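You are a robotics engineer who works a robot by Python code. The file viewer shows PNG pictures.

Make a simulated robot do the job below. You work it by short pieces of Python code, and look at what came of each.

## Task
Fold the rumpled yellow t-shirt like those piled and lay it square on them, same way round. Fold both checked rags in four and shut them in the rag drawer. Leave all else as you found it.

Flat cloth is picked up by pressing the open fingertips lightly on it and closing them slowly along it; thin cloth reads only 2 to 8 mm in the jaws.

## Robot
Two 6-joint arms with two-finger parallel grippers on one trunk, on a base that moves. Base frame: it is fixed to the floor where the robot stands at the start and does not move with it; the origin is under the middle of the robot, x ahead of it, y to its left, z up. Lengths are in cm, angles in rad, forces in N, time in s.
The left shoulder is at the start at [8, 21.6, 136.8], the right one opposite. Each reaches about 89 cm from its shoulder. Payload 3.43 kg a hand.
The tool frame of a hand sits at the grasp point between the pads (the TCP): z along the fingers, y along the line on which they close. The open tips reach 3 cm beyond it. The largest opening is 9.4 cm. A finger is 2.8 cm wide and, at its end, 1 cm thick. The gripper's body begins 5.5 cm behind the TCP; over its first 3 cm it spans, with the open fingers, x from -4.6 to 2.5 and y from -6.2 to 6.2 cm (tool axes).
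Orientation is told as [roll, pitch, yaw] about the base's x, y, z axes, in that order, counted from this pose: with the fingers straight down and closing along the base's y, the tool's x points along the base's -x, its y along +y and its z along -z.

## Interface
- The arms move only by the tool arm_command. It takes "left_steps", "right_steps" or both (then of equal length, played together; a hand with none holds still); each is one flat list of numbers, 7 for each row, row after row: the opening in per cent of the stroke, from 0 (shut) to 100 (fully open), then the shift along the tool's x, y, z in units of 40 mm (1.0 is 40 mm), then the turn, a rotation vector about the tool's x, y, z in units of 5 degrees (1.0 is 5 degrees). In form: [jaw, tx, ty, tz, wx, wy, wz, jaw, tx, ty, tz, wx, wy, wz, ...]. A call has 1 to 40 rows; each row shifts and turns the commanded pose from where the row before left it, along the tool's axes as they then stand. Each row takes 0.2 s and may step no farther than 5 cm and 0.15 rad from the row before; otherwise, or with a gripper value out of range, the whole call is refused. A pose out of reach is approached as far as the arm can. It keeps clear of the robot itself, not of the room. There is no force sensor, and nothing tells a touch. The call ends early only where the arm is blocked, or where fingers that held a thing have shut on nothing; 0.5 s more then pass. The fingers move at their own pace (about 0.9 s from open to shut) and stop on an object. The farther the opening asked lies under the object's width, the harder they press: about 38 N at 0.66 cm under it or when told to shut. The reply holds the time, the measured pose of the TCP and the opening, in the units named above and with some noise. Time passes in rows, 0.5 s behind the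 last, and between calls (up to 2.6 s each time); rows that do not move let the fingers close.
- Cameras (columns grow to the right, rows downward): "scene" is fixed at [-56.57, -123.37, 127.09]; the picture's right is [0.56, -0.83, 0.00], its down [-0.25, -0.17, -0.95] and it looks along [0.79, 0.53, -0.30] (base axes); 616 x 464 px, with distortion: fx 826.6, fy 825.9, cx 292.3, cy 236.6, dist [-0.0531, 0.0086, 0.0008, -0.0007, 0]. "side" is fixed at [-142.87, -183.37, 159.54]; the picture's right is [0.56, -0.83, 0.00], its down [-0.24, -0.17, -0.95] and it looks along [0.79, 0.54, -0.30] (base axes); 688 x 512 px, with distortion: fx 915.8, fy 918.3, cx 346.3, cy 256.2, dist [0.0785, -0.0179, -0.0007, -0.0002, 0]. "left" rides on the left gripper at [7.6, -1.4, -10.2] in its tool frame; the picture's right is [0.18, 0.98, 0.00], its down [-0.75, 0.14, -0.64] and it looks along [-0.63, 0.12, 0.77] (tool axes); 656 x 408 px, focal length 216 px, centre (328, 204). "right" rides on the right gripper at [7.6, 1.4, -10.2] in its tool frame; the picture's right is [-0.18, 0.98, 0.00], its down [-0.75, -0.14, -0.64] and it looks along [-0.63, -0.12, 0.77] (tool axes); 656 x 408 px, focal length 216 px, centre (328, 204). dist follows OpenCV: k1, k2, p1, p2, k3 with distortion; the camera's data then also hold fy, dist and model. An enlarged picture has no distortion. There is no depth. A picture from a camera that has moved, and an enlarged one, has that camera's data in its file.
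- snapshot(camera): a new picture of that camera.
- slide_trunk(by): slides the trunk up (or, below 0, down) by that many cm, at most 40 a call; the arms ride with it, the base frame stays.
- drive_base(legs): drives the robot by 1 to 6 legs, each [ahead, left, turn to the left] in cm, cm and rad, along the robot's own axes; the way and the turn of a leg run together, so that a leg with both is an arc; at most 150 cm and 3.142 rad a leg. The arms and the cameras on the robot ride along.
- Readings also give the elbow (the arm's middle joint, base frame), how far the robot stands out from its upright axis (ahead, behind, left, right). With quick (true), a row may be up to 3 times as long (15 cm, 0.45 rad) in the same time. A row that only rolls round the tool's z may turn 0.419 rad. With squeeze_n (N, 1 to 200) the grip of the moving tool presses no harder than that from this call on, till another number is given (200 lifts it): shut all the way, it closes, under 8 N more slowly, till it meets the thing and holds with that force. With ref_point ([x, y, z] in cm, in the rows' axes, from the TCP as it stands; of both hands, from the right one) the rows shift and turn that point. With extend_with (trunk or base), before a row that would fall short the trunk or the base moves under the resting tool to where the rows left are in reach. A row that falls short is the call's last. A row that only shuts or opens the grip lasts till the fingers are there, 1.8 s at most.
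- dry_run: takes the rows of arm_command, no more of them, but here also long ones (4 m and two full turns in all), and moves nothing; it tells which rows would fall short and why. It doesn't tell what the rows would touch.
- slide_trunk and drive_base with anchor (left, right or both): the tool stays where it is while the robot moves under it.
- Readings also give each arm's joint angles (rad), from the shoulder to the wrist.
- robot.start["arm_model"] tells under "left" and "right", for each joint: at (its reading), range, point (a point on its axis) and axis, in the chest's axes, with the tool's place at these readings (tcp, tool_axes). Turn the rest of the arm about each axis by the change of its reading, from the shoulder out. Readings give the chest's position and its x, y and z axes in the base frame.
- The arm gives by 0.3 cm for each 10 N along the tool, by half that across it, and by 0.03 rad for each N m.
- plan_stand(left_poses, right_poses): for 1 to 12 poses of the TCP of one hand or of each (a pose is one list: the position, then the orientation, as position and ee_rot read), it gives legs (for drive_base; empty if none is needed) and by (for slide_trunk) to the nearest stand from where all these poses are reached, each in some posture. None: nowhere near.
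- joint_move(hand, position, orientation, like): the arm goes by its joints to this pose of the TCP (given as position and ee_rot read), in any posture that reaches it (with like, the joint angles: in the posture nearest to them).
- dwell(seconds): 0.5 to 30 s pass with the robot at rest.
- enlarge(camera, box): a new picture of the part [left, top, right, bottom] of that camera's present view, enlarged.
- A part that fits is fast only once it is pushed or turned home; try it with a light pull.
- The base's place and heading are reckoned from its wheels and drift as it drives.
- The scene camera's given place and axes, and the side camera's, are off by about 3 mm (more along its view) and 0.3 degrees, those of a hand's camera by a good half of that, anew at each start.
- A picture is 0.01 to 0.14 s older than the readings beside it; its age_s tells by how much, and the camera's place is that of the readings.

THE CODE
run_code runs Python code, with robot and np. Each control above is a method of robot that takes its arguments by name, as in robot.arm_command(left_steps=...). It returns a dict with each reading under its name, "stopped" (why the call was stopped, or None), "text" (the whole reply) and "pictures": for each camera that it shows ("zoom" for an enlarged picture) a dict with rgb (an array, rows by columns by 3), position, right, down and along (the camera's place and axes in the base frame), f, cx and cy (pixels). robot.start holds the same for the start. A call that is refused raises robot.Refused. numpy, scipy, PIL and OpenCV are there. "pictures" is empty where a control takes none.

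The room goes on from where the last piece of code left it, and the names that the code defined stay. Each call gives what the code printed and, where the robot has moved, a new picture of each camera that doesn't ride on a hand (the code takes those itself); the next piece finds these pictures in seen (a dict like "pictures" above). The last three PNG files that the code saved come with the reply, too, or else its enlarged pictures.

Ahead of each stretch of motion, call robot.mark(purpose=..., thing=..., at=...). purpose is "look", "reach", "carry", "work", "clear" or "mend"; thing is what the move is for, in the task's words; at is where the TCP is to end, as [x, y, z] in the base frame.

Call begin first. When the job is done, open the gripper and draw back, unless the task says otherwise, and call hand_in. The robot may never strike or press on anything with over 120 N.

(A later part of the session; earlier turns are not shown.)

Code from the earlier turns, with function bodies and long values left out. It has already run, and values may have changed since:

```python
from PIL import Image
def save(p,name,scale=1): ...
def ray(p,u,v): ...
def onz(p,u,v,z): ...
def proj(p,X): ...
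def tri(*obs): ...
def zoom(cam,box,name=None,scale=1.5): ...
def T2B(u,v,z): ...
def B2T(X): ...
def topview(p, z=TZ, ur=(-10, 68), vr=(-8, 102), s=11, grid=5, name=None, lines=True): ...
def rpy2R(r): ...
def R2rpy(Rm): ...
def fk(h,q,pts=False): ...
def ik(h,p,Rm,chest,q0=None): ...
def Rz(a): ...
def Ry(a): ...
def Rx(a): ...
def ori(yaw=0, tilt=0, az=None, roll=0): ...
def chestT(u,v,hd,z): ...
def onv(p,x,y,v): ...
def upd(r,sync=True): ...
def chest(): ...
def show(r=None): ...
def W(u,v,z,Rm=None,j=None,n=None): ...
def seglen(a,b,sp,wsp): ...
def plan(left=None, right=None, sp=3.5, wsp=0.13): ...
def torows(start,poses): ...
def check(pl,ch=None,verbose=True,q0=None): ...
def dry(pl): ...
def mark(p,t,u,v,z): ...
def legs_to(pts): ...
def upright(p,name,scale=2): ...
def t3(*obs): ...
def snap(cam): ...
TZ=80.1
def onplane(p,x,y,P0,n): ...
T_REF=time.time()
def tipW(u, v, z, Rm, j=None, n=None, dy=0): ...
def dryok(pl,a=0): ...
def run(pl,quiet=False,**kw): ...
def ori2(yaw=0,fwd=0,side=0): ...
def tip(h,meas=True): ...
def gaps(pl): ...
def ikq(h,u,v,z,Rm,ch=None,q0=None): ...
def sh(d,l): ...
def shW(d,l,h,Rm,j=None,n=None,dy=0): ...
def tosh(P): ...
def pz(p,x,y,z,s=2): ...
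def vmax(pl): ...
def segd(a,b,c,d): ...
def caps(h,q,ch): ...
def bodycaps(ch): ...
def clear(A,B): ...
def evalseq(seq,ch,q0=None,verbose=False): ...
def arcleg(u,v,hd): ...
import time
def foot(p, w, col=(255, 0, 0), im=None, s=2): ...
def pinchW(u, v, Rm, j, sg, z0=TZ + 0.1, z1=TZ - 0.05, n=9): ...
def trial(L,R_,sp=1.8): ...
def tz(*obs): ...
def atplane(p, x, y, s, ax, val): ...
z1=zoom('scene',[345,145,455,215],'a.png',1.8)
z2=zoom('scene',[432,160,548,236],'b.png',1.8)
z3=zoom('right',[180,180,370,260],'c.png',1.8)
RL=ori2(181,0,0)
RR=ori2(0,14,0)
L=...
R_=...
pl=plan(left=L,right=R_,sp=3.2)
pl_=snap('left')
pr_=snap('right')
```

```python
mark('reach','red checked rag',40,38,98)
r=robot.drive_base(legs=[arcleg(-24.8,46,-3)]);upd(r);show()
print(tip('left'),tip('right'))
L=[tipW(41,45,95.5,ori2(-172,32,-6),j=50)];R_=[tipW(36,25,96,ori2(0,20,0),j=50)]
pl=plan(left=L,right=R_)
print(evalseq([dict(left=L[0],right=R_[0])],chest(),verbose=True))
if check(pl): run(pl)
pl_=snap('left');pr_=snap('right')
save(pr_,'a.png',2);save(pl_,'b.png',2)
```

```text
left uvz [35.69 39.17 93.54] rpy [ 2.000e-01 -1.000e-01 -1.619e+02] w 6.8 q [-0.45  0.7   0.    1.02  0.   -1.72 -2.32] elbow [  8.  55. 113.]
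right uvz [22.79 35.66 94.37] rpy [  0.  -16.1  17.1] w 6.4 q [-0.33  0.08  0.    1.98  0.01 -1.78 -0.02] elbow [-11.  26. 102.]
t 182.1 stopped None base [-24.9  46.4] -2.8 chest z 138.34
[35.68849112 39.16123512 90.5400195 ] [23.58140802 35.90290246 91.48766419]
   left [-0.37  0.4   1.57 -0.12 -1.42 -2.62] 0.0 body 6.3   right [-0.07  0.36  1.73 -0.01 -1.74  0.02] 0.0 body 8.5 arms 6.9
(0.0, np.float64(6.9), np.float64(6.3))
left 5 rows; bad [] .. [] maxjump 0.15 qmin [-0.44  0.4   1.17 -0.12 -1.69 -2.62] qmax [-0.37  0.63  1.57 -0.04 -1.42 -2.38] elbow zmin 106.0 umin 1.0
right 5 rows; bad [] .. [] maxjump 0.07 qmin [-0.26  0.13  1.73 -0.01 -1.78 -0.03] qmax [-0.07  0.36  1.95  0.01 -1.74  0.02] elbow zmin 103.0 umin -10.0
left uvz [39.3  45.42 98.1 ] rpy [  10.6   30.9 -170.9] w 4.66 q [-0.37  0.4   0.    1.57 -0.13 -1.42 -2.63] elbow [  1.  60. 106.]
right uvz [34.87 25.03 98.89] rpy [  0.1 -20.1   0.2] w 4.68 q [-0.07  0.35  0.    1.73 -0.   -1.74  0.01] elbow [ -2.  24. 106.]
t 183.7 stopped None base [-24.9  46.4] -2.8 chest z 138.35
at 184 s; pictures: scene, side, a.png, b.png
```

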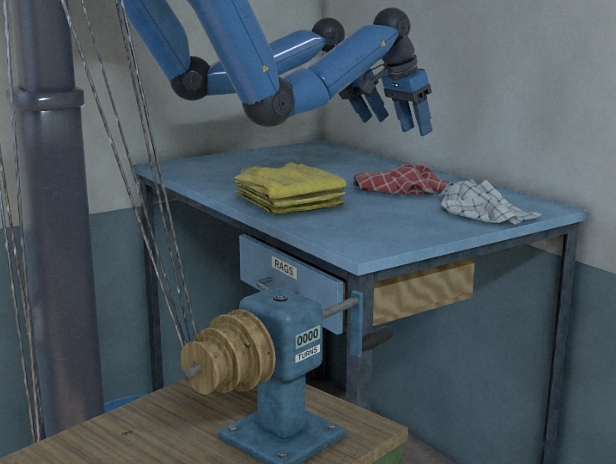

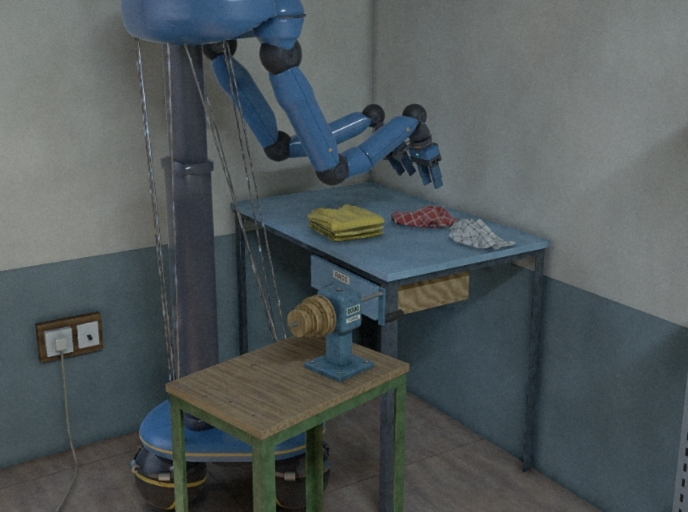

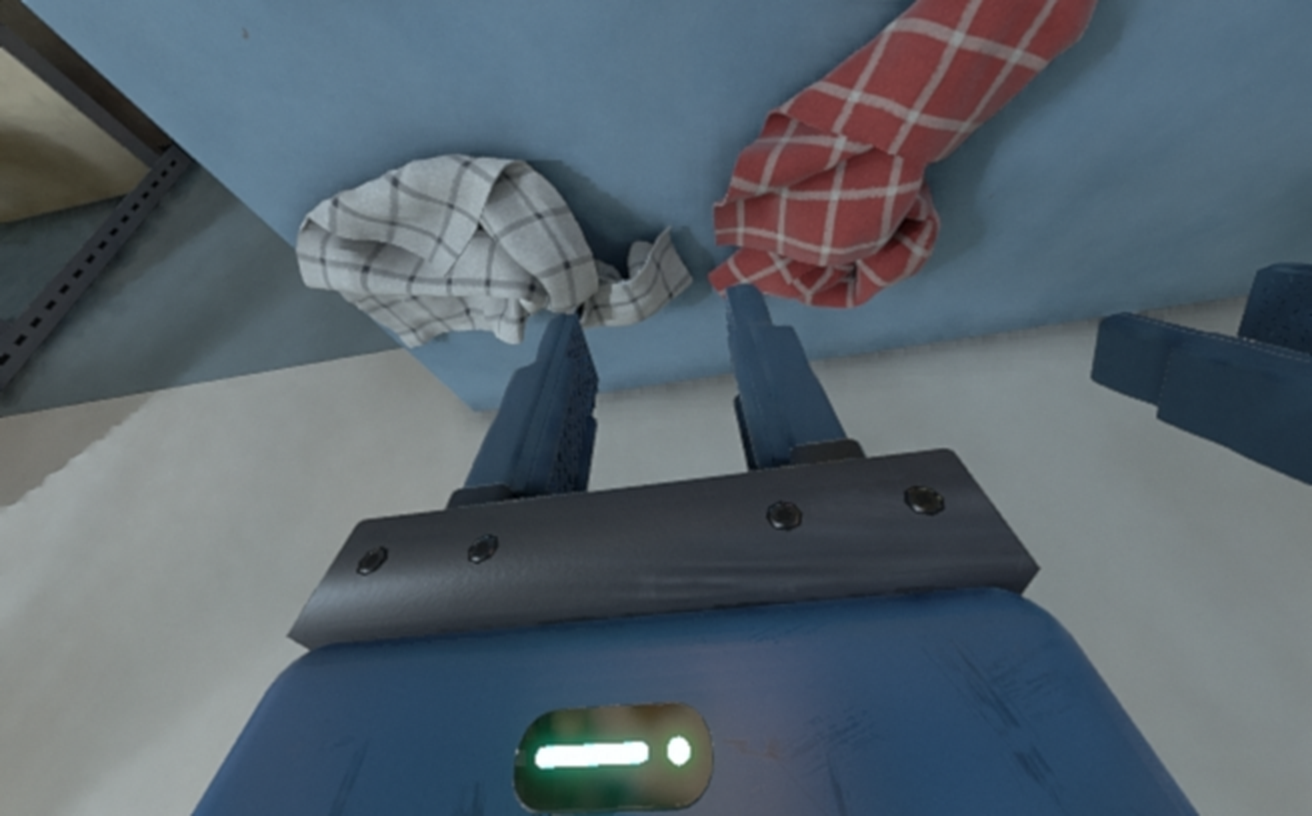

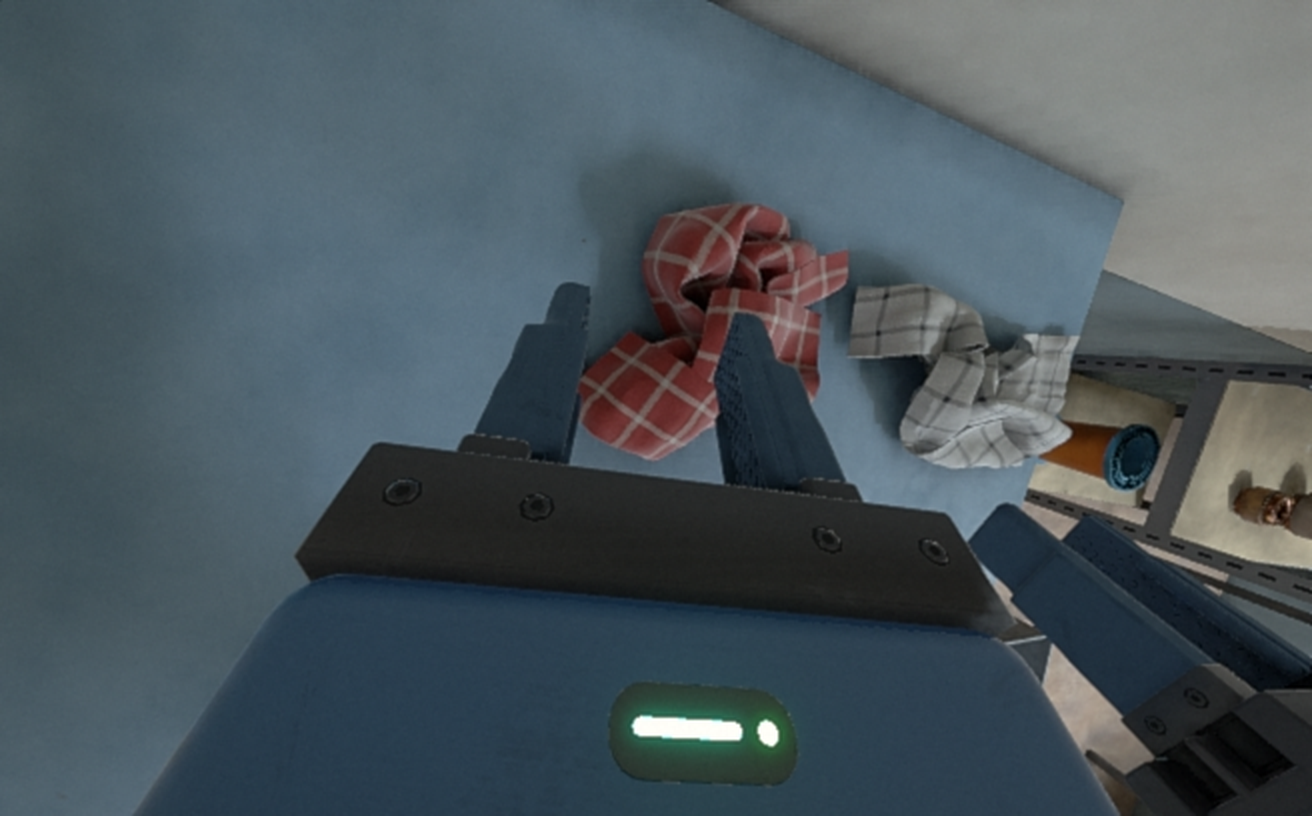

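```python
za=zoom('right',[335,0,560,165],'a.png',1.9)
zb=zoom('left',[280,90,440,240],'b.png',2)
zc=zoom('left',[410,125,550,245],'c.png',2)
zd=zoom('right',[140,65,360,185])
```

```text
at 184 s; pictures: a.png, b.png, c.png
```

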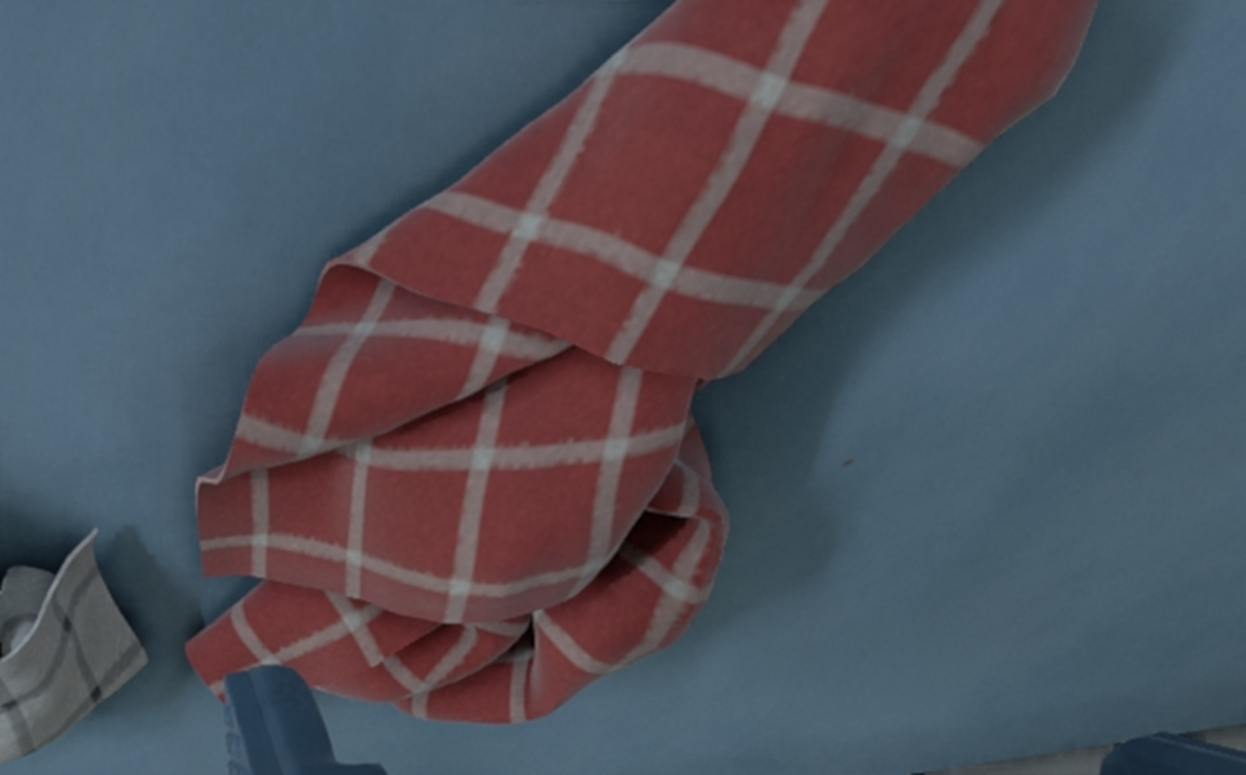

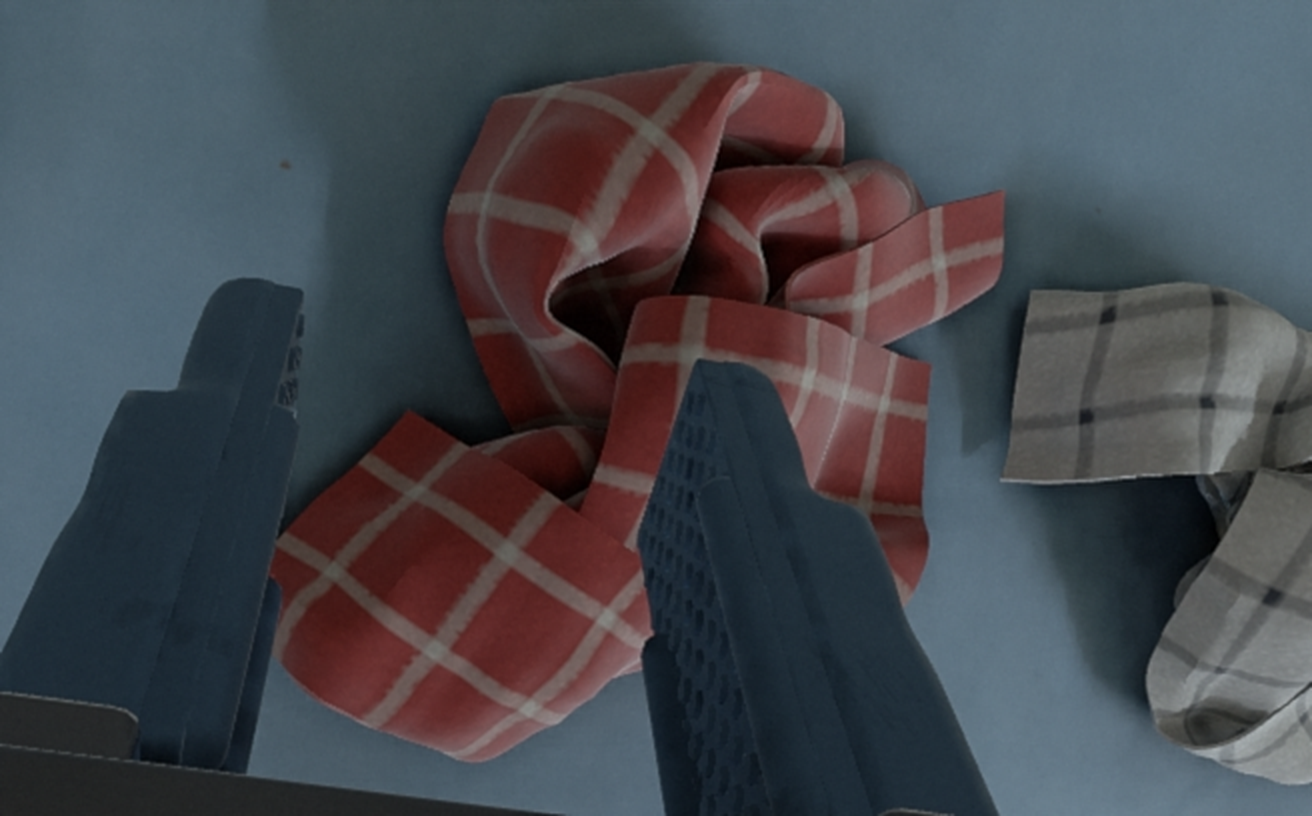

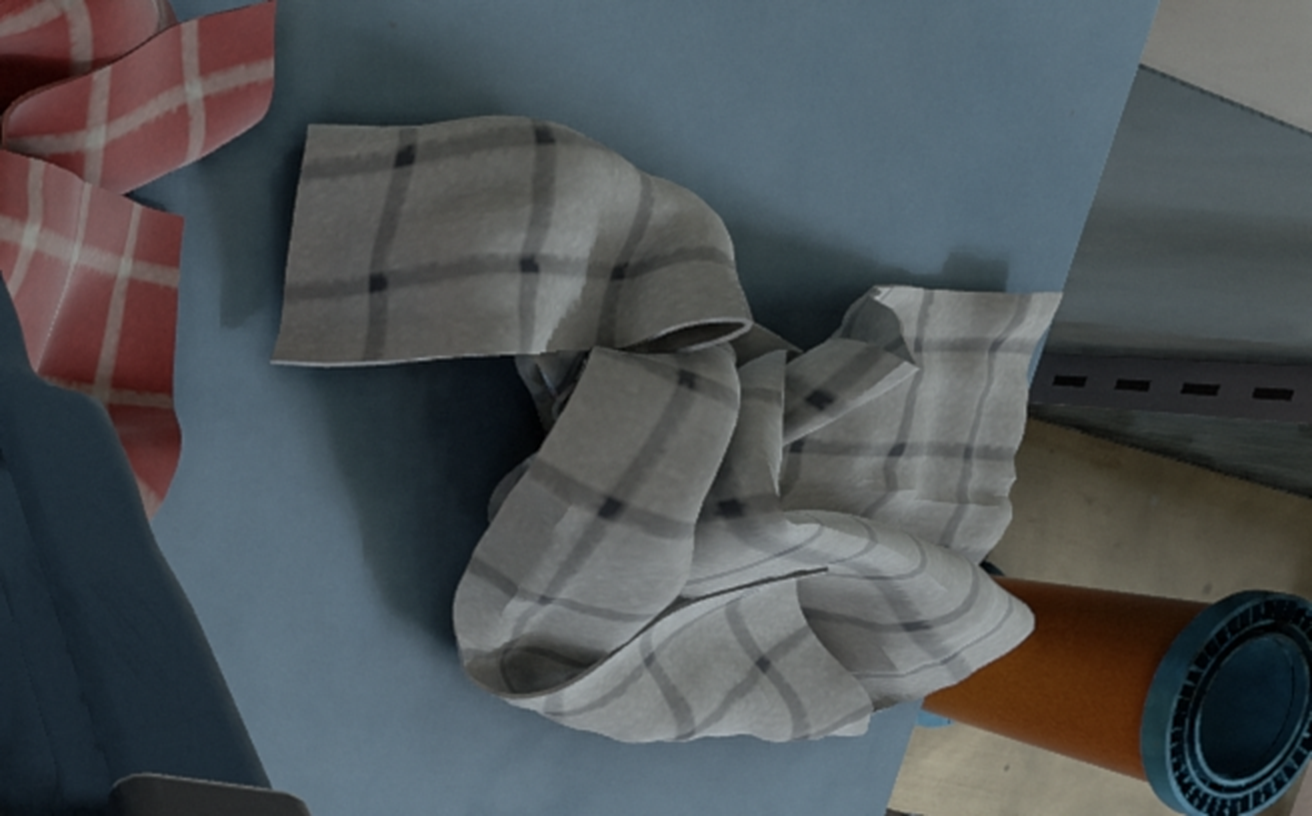

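```python
print('C1',tz((za,203,575,1.9),(zb,930,365,2)),tz((za,203,575,1.9),(zb,930,365,2),(z1,927,550,1.8)))
print('C2',tz((zb,1003,192,2),(z1,1055,428,1.8)))
print('A',tz((za,1055,95,1.9),(zb,408,410,2)))
print('x1',tz((za,905,132,1.9),(zb,507,555,2)),'x2',tz((za,767,92,1.9),(zb,530,710,2)),tz((za,905,132,1.9),(zb,608,617,2)),tz((za,905,132,1.9),(zb,432,652,2)))
print('W4',tz((zc,273,362,2),(za,97,528,1.9)),tz((zc,273,362,2),(z2,52,393,1.8)),'W5',tz((zc,307,124,2),(za,147,660,1.9)))
print('W3',tz((zc,1061,293,2),(z2,1050,567,1.8)),'W1',tz((zc,828,570,2),(z2,455,405,1.8)))
topview(pl_,z=81.5,ur=(28,60),vr=(-2,54),s=22,grid=2,name='a.png')
topview(pr_,z=81.5,ur=(28,60),vr=(-2,54),s=22,grid=2,name='b.png')
save(zd,'c.png',1.9)
```

```text
C1 (array([45.92, 28.81, 80.34]), array([0., 0.])) (array([45.99, 28.74, 79.99]), array([0.19, 0.14, 0.22]))
C2 (array([50.33, 29.24, 82.04]), array([0.11, 0.11]))
A (array([38.84, 44.93, 82.47]), array([2.64, 2.64]))
x1 (array([37.14, 41.66, 83.6 ]), array([1.46, 1.46])) x2 (array([34.7 , 39.4 , 83.44]), array([0.03, 0.03])) (array([36.16, 39.9 , 85.99]), array([1.72, 1.72])) (array([35.77, 42.22, 83.7 ]), array([0.01, 0.01]))
W4 (array([43.23, 25.82, 80.83]), array([0.03, 0.03])) (array([43.17, 25.62, 80.43]), array([0.15, 0.15])) W5 (array([48.51, 26.73, 80.9 ]), array([0.06, 0.06]))
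W3 (array([50.21,  1.78, 80.66]), array([0.15, 0.15])) W1 (array([41.29, 11.07, 83.61]), array([0.19, 0.19]))
at 184 s; pictures: a.png, b.png, c.png
```

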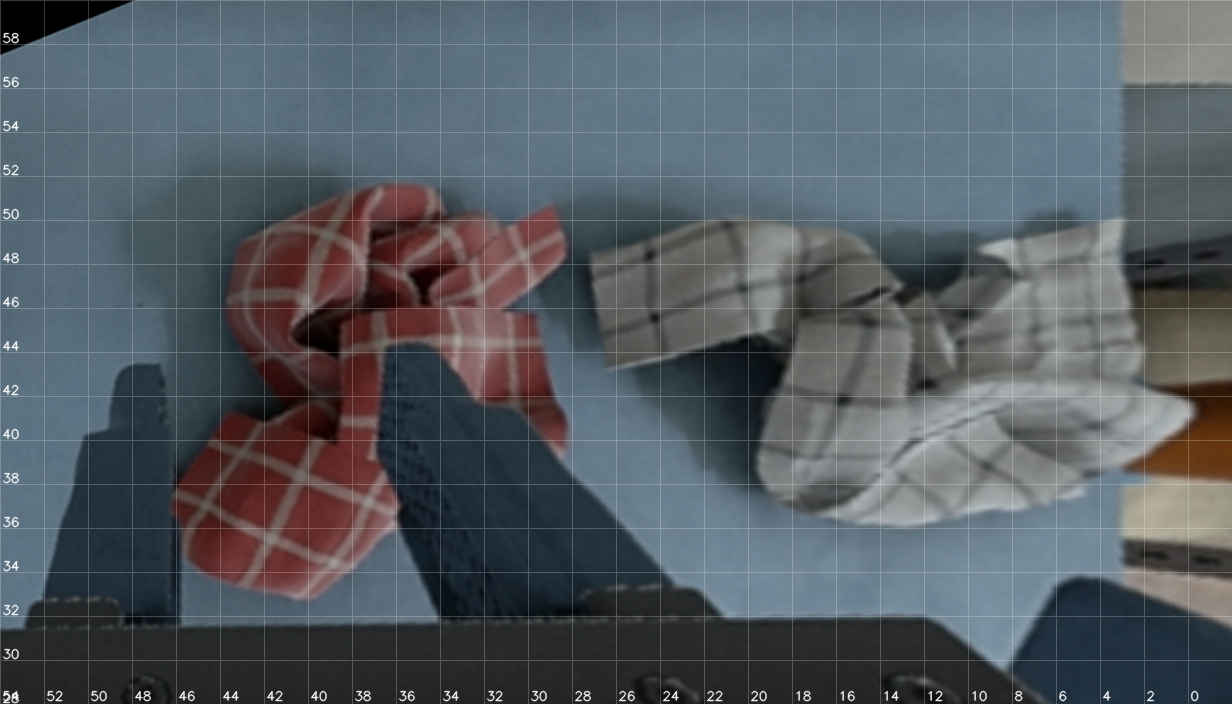

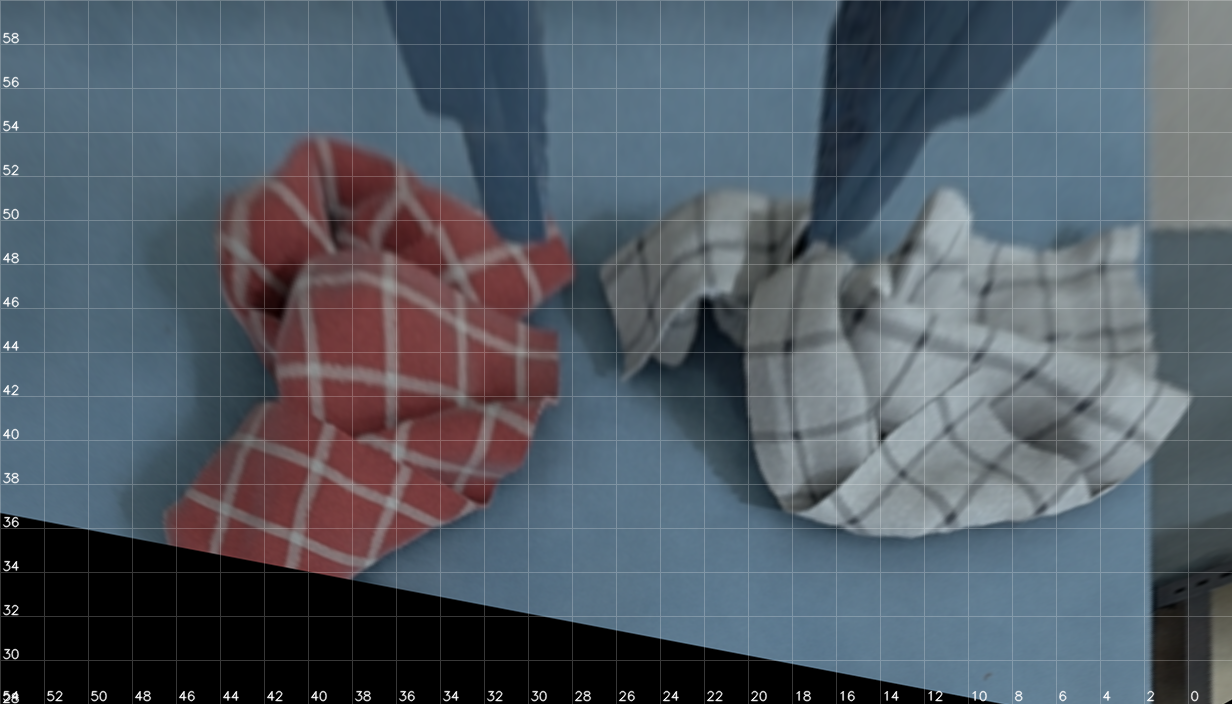

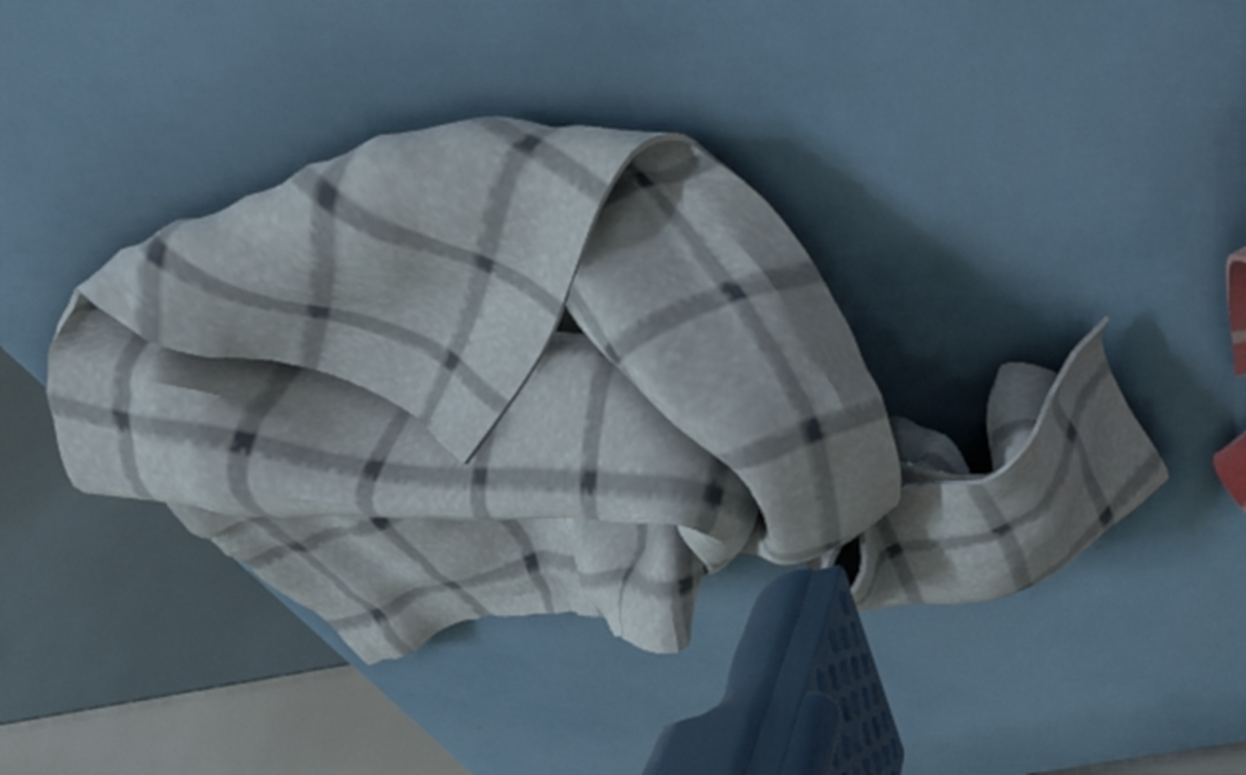

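```python
for cz in (133,130,128,126,124):
  for fw in (3,8):
    ch=chestT(-24.9,46.5,-2.8,cz)
    seq=[dict(left=tipW(38,46,90,ori2(-60,15,0)),right=tipW(42,29,89,ori2(0,15,0))),
         dict(left=tipW(39.7,43.8,TZ,ori(-34,fw,-25)),right=tipW(44.7,29.6,TZ,ori2(0,fw,2)))]
    print(cz,fw,evalseq(seq,ch,verbose=(fw==8)))
```

```text
133 3 (0.0, np.float64(3.5), np.float64(9.9))
   left [-0.38  0.54  1.43 -0.11 -1.73 -0.65] 0.0 body 9.9   right [-0.13  0.58  1.33 -0.02 -1.65  0.08] 0.0 body 13.8 arms 4.7
   left [-0.35  0.67  0.9   0.   -1.44 -0.19] 0.0 body 13.8   right [-0.12  0.79  0.69  0.03 -1.33  0.06] 0.0 body 19.5 arms 3.8
133 8 (0.0, np.float64(3.8), np.float64(9.9))
130 3 (0.0, np.float64(3.5), np.float64(10.6))
   left [-0.38  0.57  1.48 -0.11 -1.81 -0.66] 0.0 body 10.6   right [-0.13  0.6   1.39 -0.02 -1.73  0.08] 0.0 body 14.3 arms 4.7
   left [-0.35  0.66  1.01  0.   -1.54 -0.19] 0.0 body 13.4   right [-0.12  0.76  0.83  0.03 -1.45  0.07] 0.0 body 18.7 arms 3.8
130 8 (0.0, np.float64(3.8), np.float64(10.6))
128 3 (0.0, np.float64(3.5), np.float64(11.1))
   left [-0.38  0.59  1.51 -0.11 -1.86 -0.67] 0.0 body 11.1   right [-0.13  0.62  1.42 -0.02 -1.78  0.07] 0.0 body 14.7 arms 4.7
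   left [-0.35  0.67  1.07  0.   -1.6  -0.19] 0.0 body 13.4   right [-0.12  0.76  0.9   0.03 -1.52  0.07] 0.0 body 18.5 arms 3.8
128 8 (0.0, np.float64(3.8), np.float64(11.1))
126 3 (0.0, np.float64(3.5), np.float64(11.6))
   left [-0.38  0.61  1.54 -0.11 -1.91 -0.67] 0.0 body 11.6   right [-0.13  0.64  1.45 -0.02 -1.83  0.07] 0.0 body 15.2 arms 4.7
   left [-0.35  0.67  1.12  0.   -1.65 -0.19] 0.0 body 13.5   right [-0.12  0.76  0.96  0.03 -1.58  0.07] 0.0 body 18.4 arms 3.8
126 8 (0.0, np.float64(3.8), np.float64(11.6))
124 3 (0.0, np.float64(3.5), np.float64(12.2))
   left [-0.38  0.64  1.56 -0.12 -1.95 -0.68] 0.0 body 12.2   right [-0.13  0.67  1.47 -0.02 -1.88  0.07] 0.0 body 15.7 arms 4.7
   left [-0.35  0.68  1.17  0.   -1.71 -0.19] 0.0 body 13.6   right [-0.12  0.76  1.02  0.03 -1.64  0.07] 0.0 body 18.4 arms 3.8
124 8 (0.0, np.float64(3.8), np.float64(12.2))
at 184 s; pictures: none, as the robot has not moved
```

```python
mark('reach','red checked rag',42,36,89)
upd(robot.slide_trunk(by=-4.5))
L=[tipW(40.5,45.5,90.3,ori2(-105,20,-3),j=45),tipW(39.4,44.3,88.3,ori(-34,6,-25),j=40)]
R_=[tipW(40,27.5,90,ori2(0,14,1),j=40),tipW(44.2,29.5,87.3,ori2(0,5,2),j=32)]
pl=plan(left=L,right=R_,wsp=.145)
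print(evalseq([dict(left=a,right=b) for a,b in zip(L,R_)],chest()))
if check(pl): run(pl)
pl2=snap('left');pr2=snap('right')
za2=zoom('right',[220,60,440,220],'a.png',1.9)
zb2=zoom('left',[220,60,440,220],'b.png',1.9)
```

```text
(0.0, np.float64(4.2), np.float64(9.7))
left 18 rows; bad [] .. [] maxjump 0.14 qmin [-0.38  0.41  1.15 -0.15 -1.71 -2.49] qmax [-0.34  0.67  1.56  0.   -1.44 -0.2 ] elbow zmin 102.0 umin 1.0
right 18 rows; bad [] .. [] maxjump 0.08 qmin [-0.12  0.37  0.91 -0.   -1.74  0.02] qmax [-0.07  0.78  1.71  0.03 -1.6   0.07] elbow zmin 101.0 umin -1.0
left uvz [39.13 44.44 91.19] rpy [  1.   -6.  -33.9] w 3.76 q [-0.35  0.66  0.    1.15  0.   -1.71 -0.19] elbow [  8.  58. 108.]
right uvz [43.93 29.22 90.09] rpy [ 1.7 -4.6 -0.3] w 3.08 q [-0.12  0.78  0.    0.91  0.02 -1.6   0.08] elbow [ 10.  26. 111.]
t 189.8 stopped None base [-24.9  46.4] -2.8 chest z 133.83
at 190 s; pictures: scene, side, a.png, b.png
```

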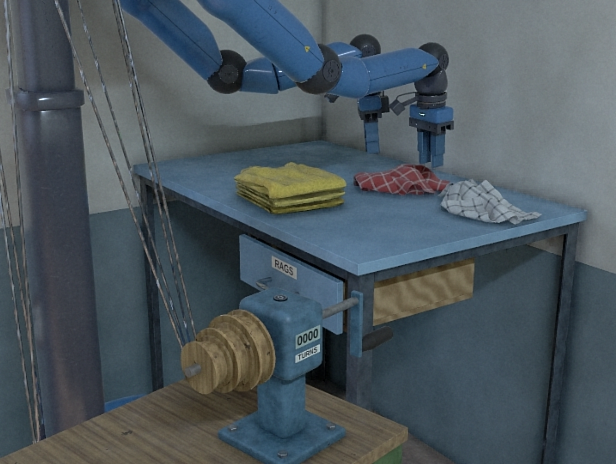

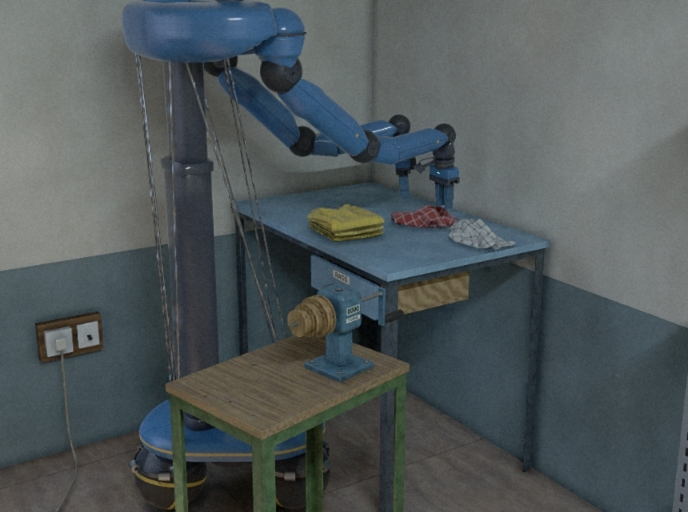

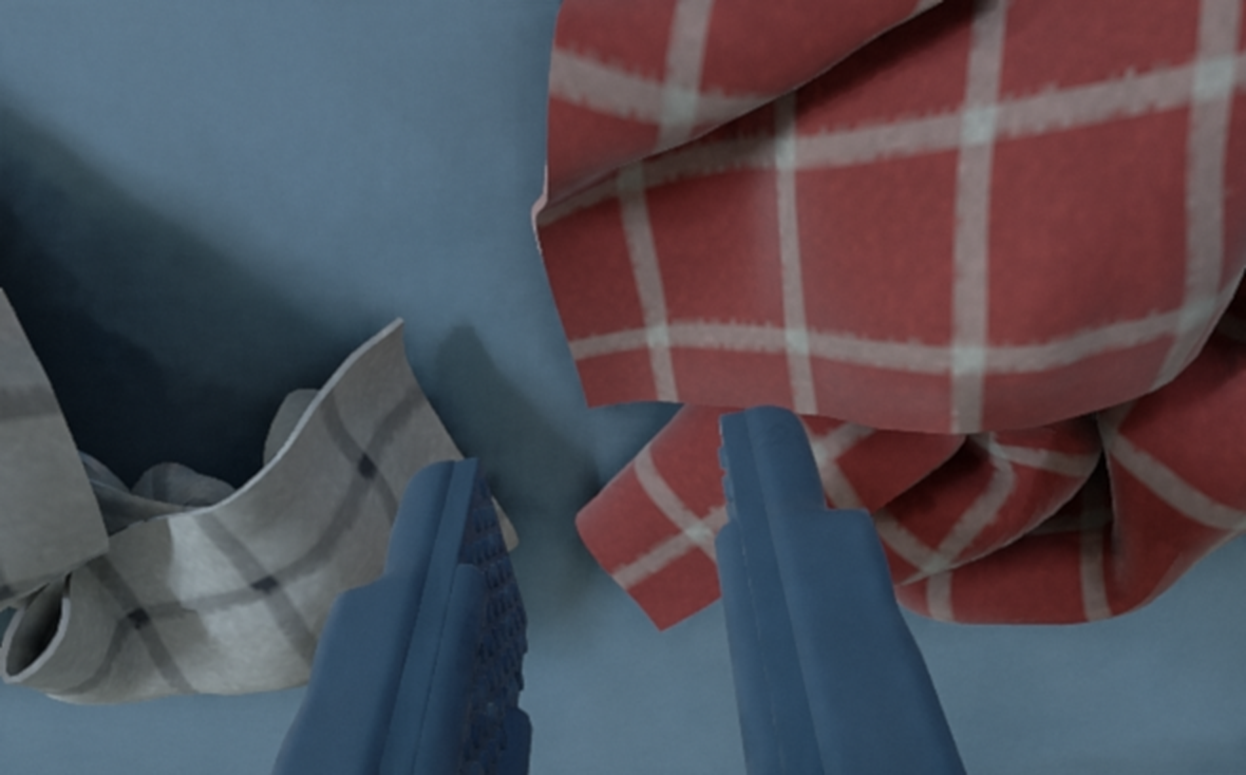

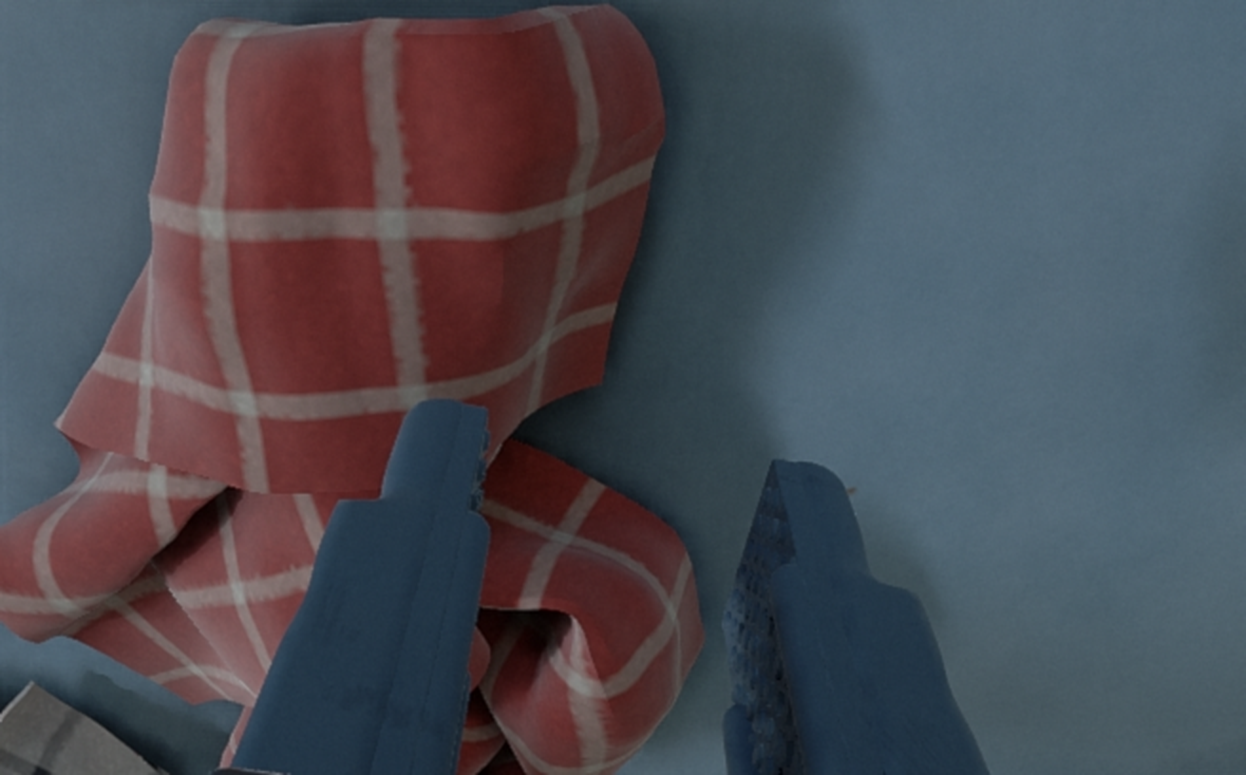

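```python
print('A',tz((zb2,602,383,1.9),(zb,408,410,2)))
print('A x1',tz((zb2,542,347,1.9),(zb,415,490,2)),'edge stripe',tz((zb2,614,310,1.9),(zb,358,458,2)),'edge2',tz((zb2,528,418,1.9),(zb,462,447,2)),'x2',tz((zb2,412,395,1.9),(zb,507,555,2)),'edge stripe2',tz((zb2,652,168,1.9),(zb,278,540,2)))
print('C1',tz((za2,588,406,1.9),(zb,930,365,2)),'x',tz((za2,657,335,1.9),(zb,885,405,2)),'x2',tz((za2,795,343,1.9),(zb,845,385,2)),'x2b',tz((za2,795,343,1.9),(za,355,558,1.9)))
print('C2',tz((za2,663,630,1.9),(zb,1003,192,2)),'C2 edge',tz((za2,577,517,1.9),(za,188,645,1.9)))
RA=ori(-34,3,-100);RC=ori2(0,2,2)
a=foot(za2,tipW(44.7,29.7,TZ+.3,RC,j=31),s=1.9);b=foot(zb2,tipW(39.9,44.1,TZ+.3,RA,j=36),s=1.9)
Image.fromarray(a).save('a.png');Image.fromarray(b).save('b.png')
```

```text
A (array([41.29, 43.35, 80.42]), array([0., 0.]))
A x1 (array([39.38, 43.01, 81.94]), array([0.05, 0.05])) edge stripe (array([39.83, 44.32, 80.61]), array([0.07, 0.07])) edge2 (array([40.66, 42.07, 81.92]), array([0.05, 0.05])) x2 (array([38.41, 40.99, 83.92]), array([0., 0.])) edge stripe2 (array([37.45, 46.  , 81.19]), array([0.01, 0.01]))
C1 (array([45.95, 28.77, 80.31]), array([0.03, 0.03])) x (array([44.4 , 30.38, 81.09]), array([0., 0.])) x2 (array([44.36, 32.68, 82.62]), array([0.05, 0.05])) x2b (array([44.19, 32.71, 82.83]), array([0.04, 0.04]))
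C2 (array([50.27, 29.47, 82.55]), array([0.04, 0.04])) C2 edge (array([48.08, 28.09, 80.97]), array([0.05, 0.05]))
at 190 s; pictures: a.png, b.png
```

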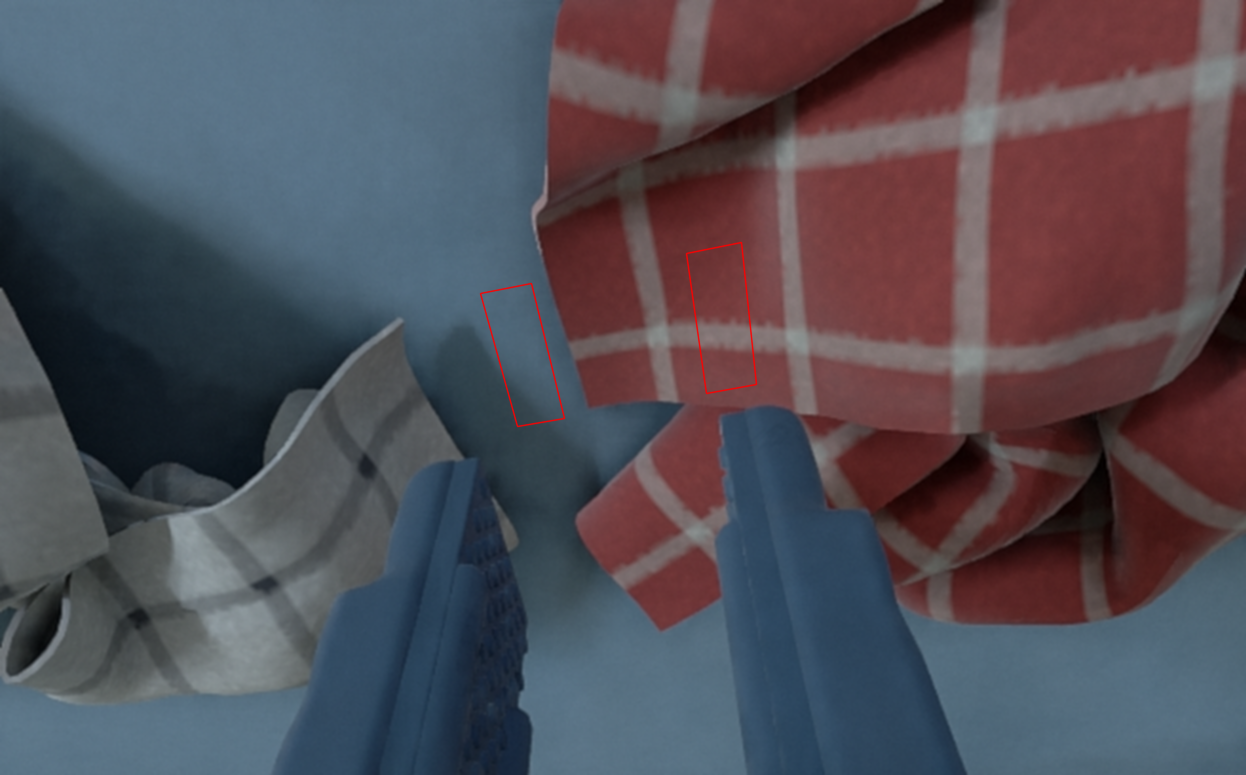

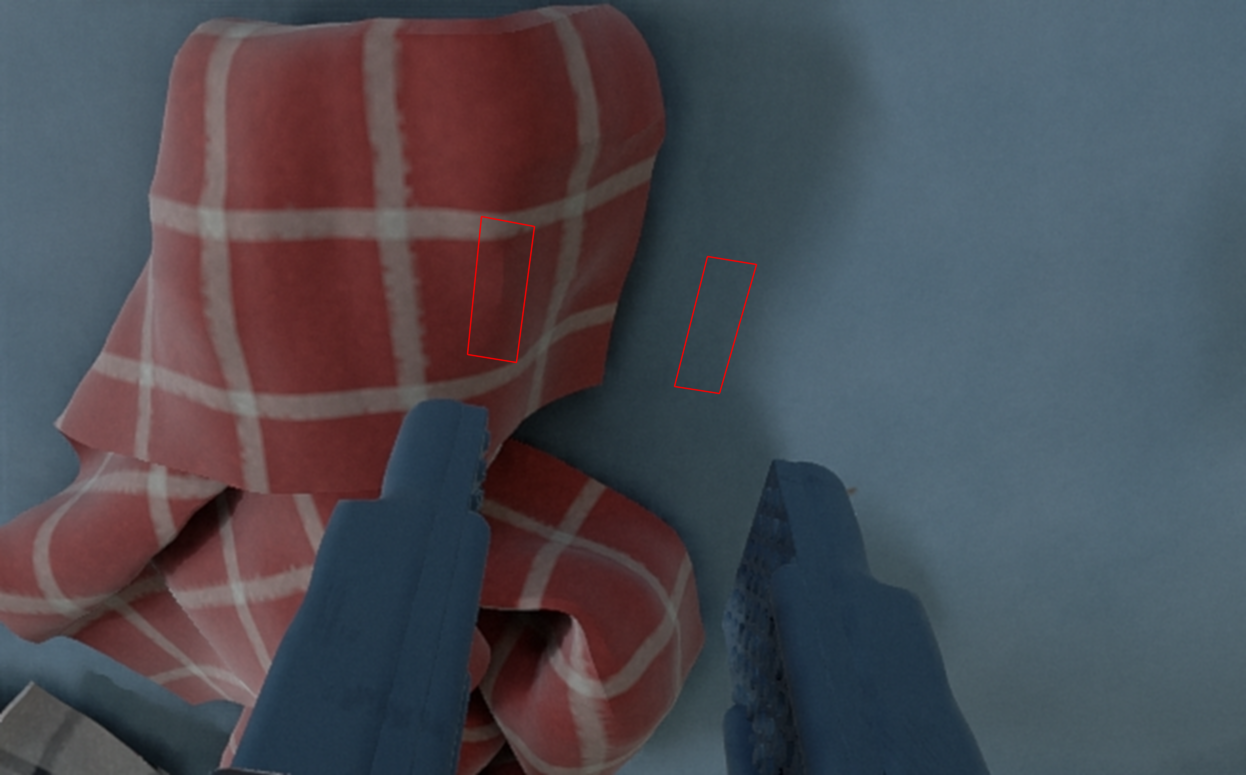

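```python
RA=ori(-34,3,-85);RC=ori2(0,2,2)
L=pinchW(40.1,44.15,RA,37,-1,z0=TZ+.08,n=8);R_=pinchW(44.6,29.6,RC,32,1,z0=TZ+.08,n=8)
L=[tipW(40.1,44.15,84.5,RA,j=37)]+L;R_=[tipW(44.6,29.6,84,RC,j=32)]+R_
L[1]['n']=3
pl=plan(left=L+[dict(p=None,R=None,j=0,n=2)],right=R_+[None])
if check(pl): run(pl)
print(tip('left'),tip('right'))
za2=zoom('right',[220,60,440,220],'a.png',1.5)
zb2=zoom('left',[220,60,440,220],'b.png',1.5)
z1=zoom('scene',[345,145,455,215],'c.png',1.5)
```

```text
left 15 rows; bad [] .. [] maxjump 0.16 qmin [-0.35  0.71  0.65  0.03 -1.66 -0.22] qmax [-0.33  0.8   1.02  0.05 -1.42 -0.2 ] elbow zmin 109.0 umin 9.0
right 15 rows; bad [(10, 0.3), (11, 0.3), (12, 0.3), (13, 0.3)] .. [(14, 0.3)] maxjump 0.21 qmin [-0.15  0.81  0.22  0.03 -1.54  0.06] qmax [-0.12  1.01  0.79  0.03 -1.19  0.08] elbow zmin 112.0 umin 11.0
[39.41488372 44.30392658 88.20695341] [44.17296713 29.30672627 87.10094046]
at 190 s; pictures: a.png, b.png, c.png
```

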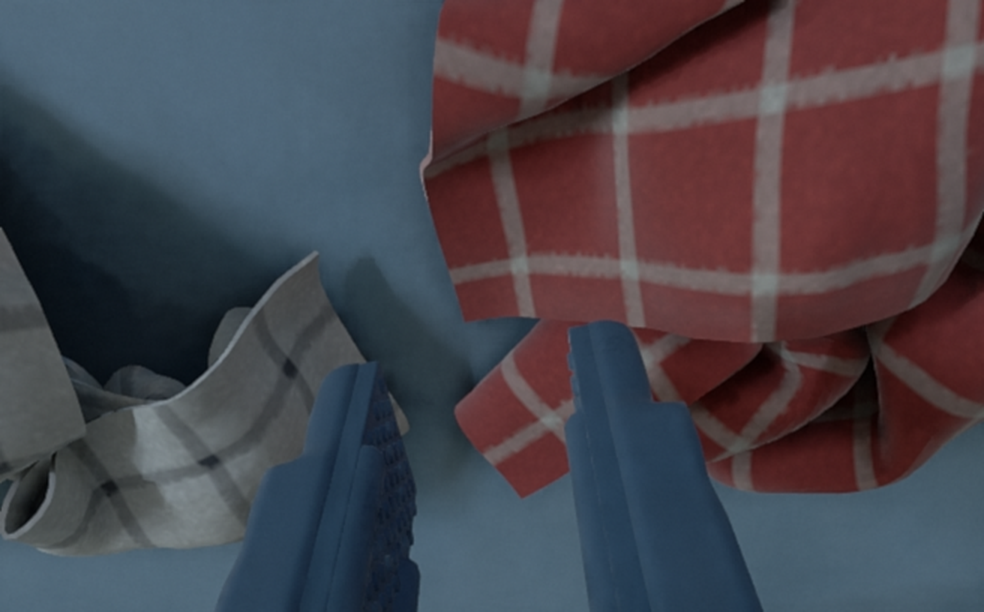

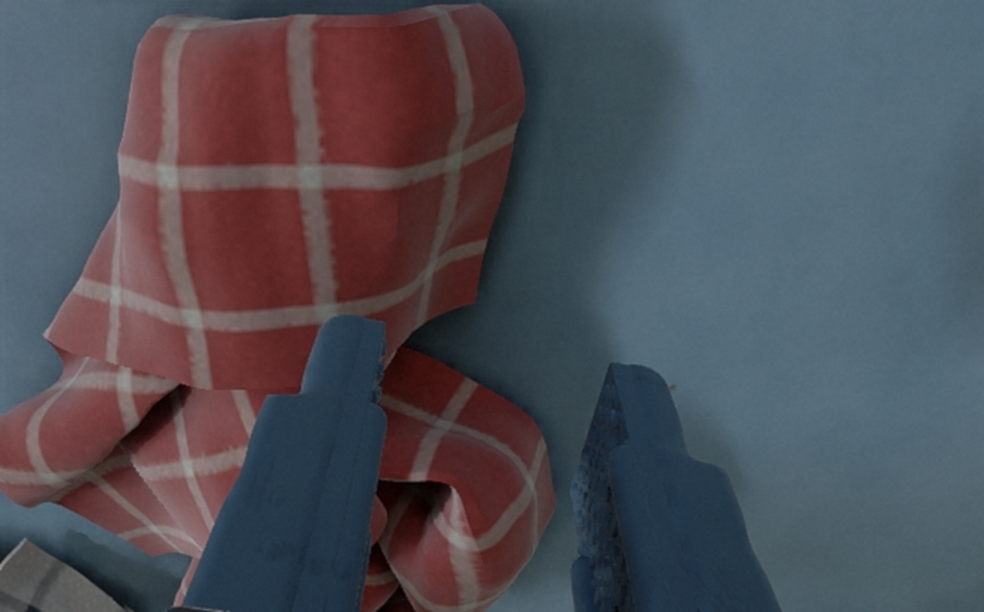

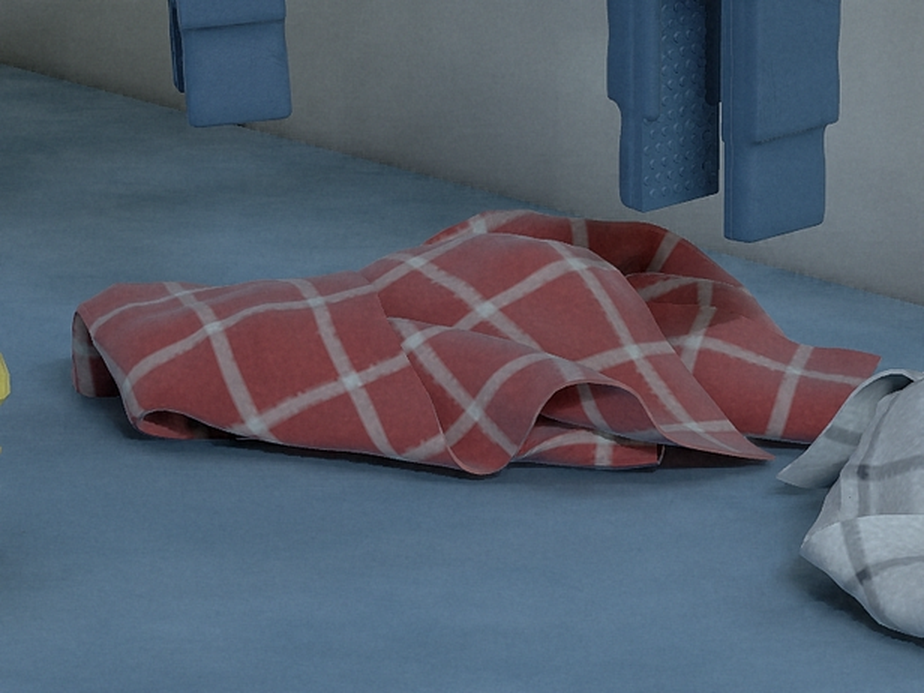

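```python
upd(robot.slide_trunk(by=-3))
L=pinchW(40.1,44.15,RA,37,-1,z0=TZ+.08,n=8);R_=pinchW(44.6,29.6,RC,32,1,z0=TZ+.08,n=8)
L=[tipW(40.1,44.15,83.8,RA,j=37,n=2)]+L;R_=[tipW(44.6,29.6,83,RC,j=32)]+R_
L[1]['n']=3
pl=plan(left=L+[dict(p=None,R=None,j=0,n=2)],right=R_+[None])
if check(pl): run(pl)
print(tip('left'),tip('right'))
za2=zoom('right',[220,60,440,220],'a.png',1.5)
zb2=zoom('left',[220,60,440,220],'b.png',1.5)
z1=zoom('scene',[345,145,455,215],'c.png',1.5)
```

```text
left 15 rows; bad [] .. [] maxjump 0.12 qmin [-0.35  0.71  0.8   0.03 -1.69 -0.22] qmax [-0.33  0.77  1.05  0.05 -1.54 -0.19] elbow zmin 106.0 umin 9.0
right 15 rows; bad [] .. [] maxjump 0.1 qmin [-0.15  0.82  0.54  0.03 -1.57  0.07] qmax [-0.12  0.9   0.82  0.03 -1.4   0.09] elbow zmin 109.0 umin 11.0
left uvz [39.27 43.02 83.29] rpy [ -2.6  -2.2 -34. ] w 0.28 q [-0.35  0.76  0.    0.83  0.05 -1.56 -0.19] elbow [ 10.  57. 107.]
right uvz [44.59 30.87 83.32] rpy [ 2.  -2.   0.2] w 0.18 q [-0.15  0.91  0.    0.53  0.03 -1.41  0.09] elbow [ 13.  27. 112.]
t 193.9 stopped None base [-24.9  46.4] -2.8 chest z 130.82
[39.28803521 42.84124773 80.29520053] [44.69653521 30.97181631 80.3236735 ]
at 194 s; pictures: scene, side, a.png, b.png, c.png
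```

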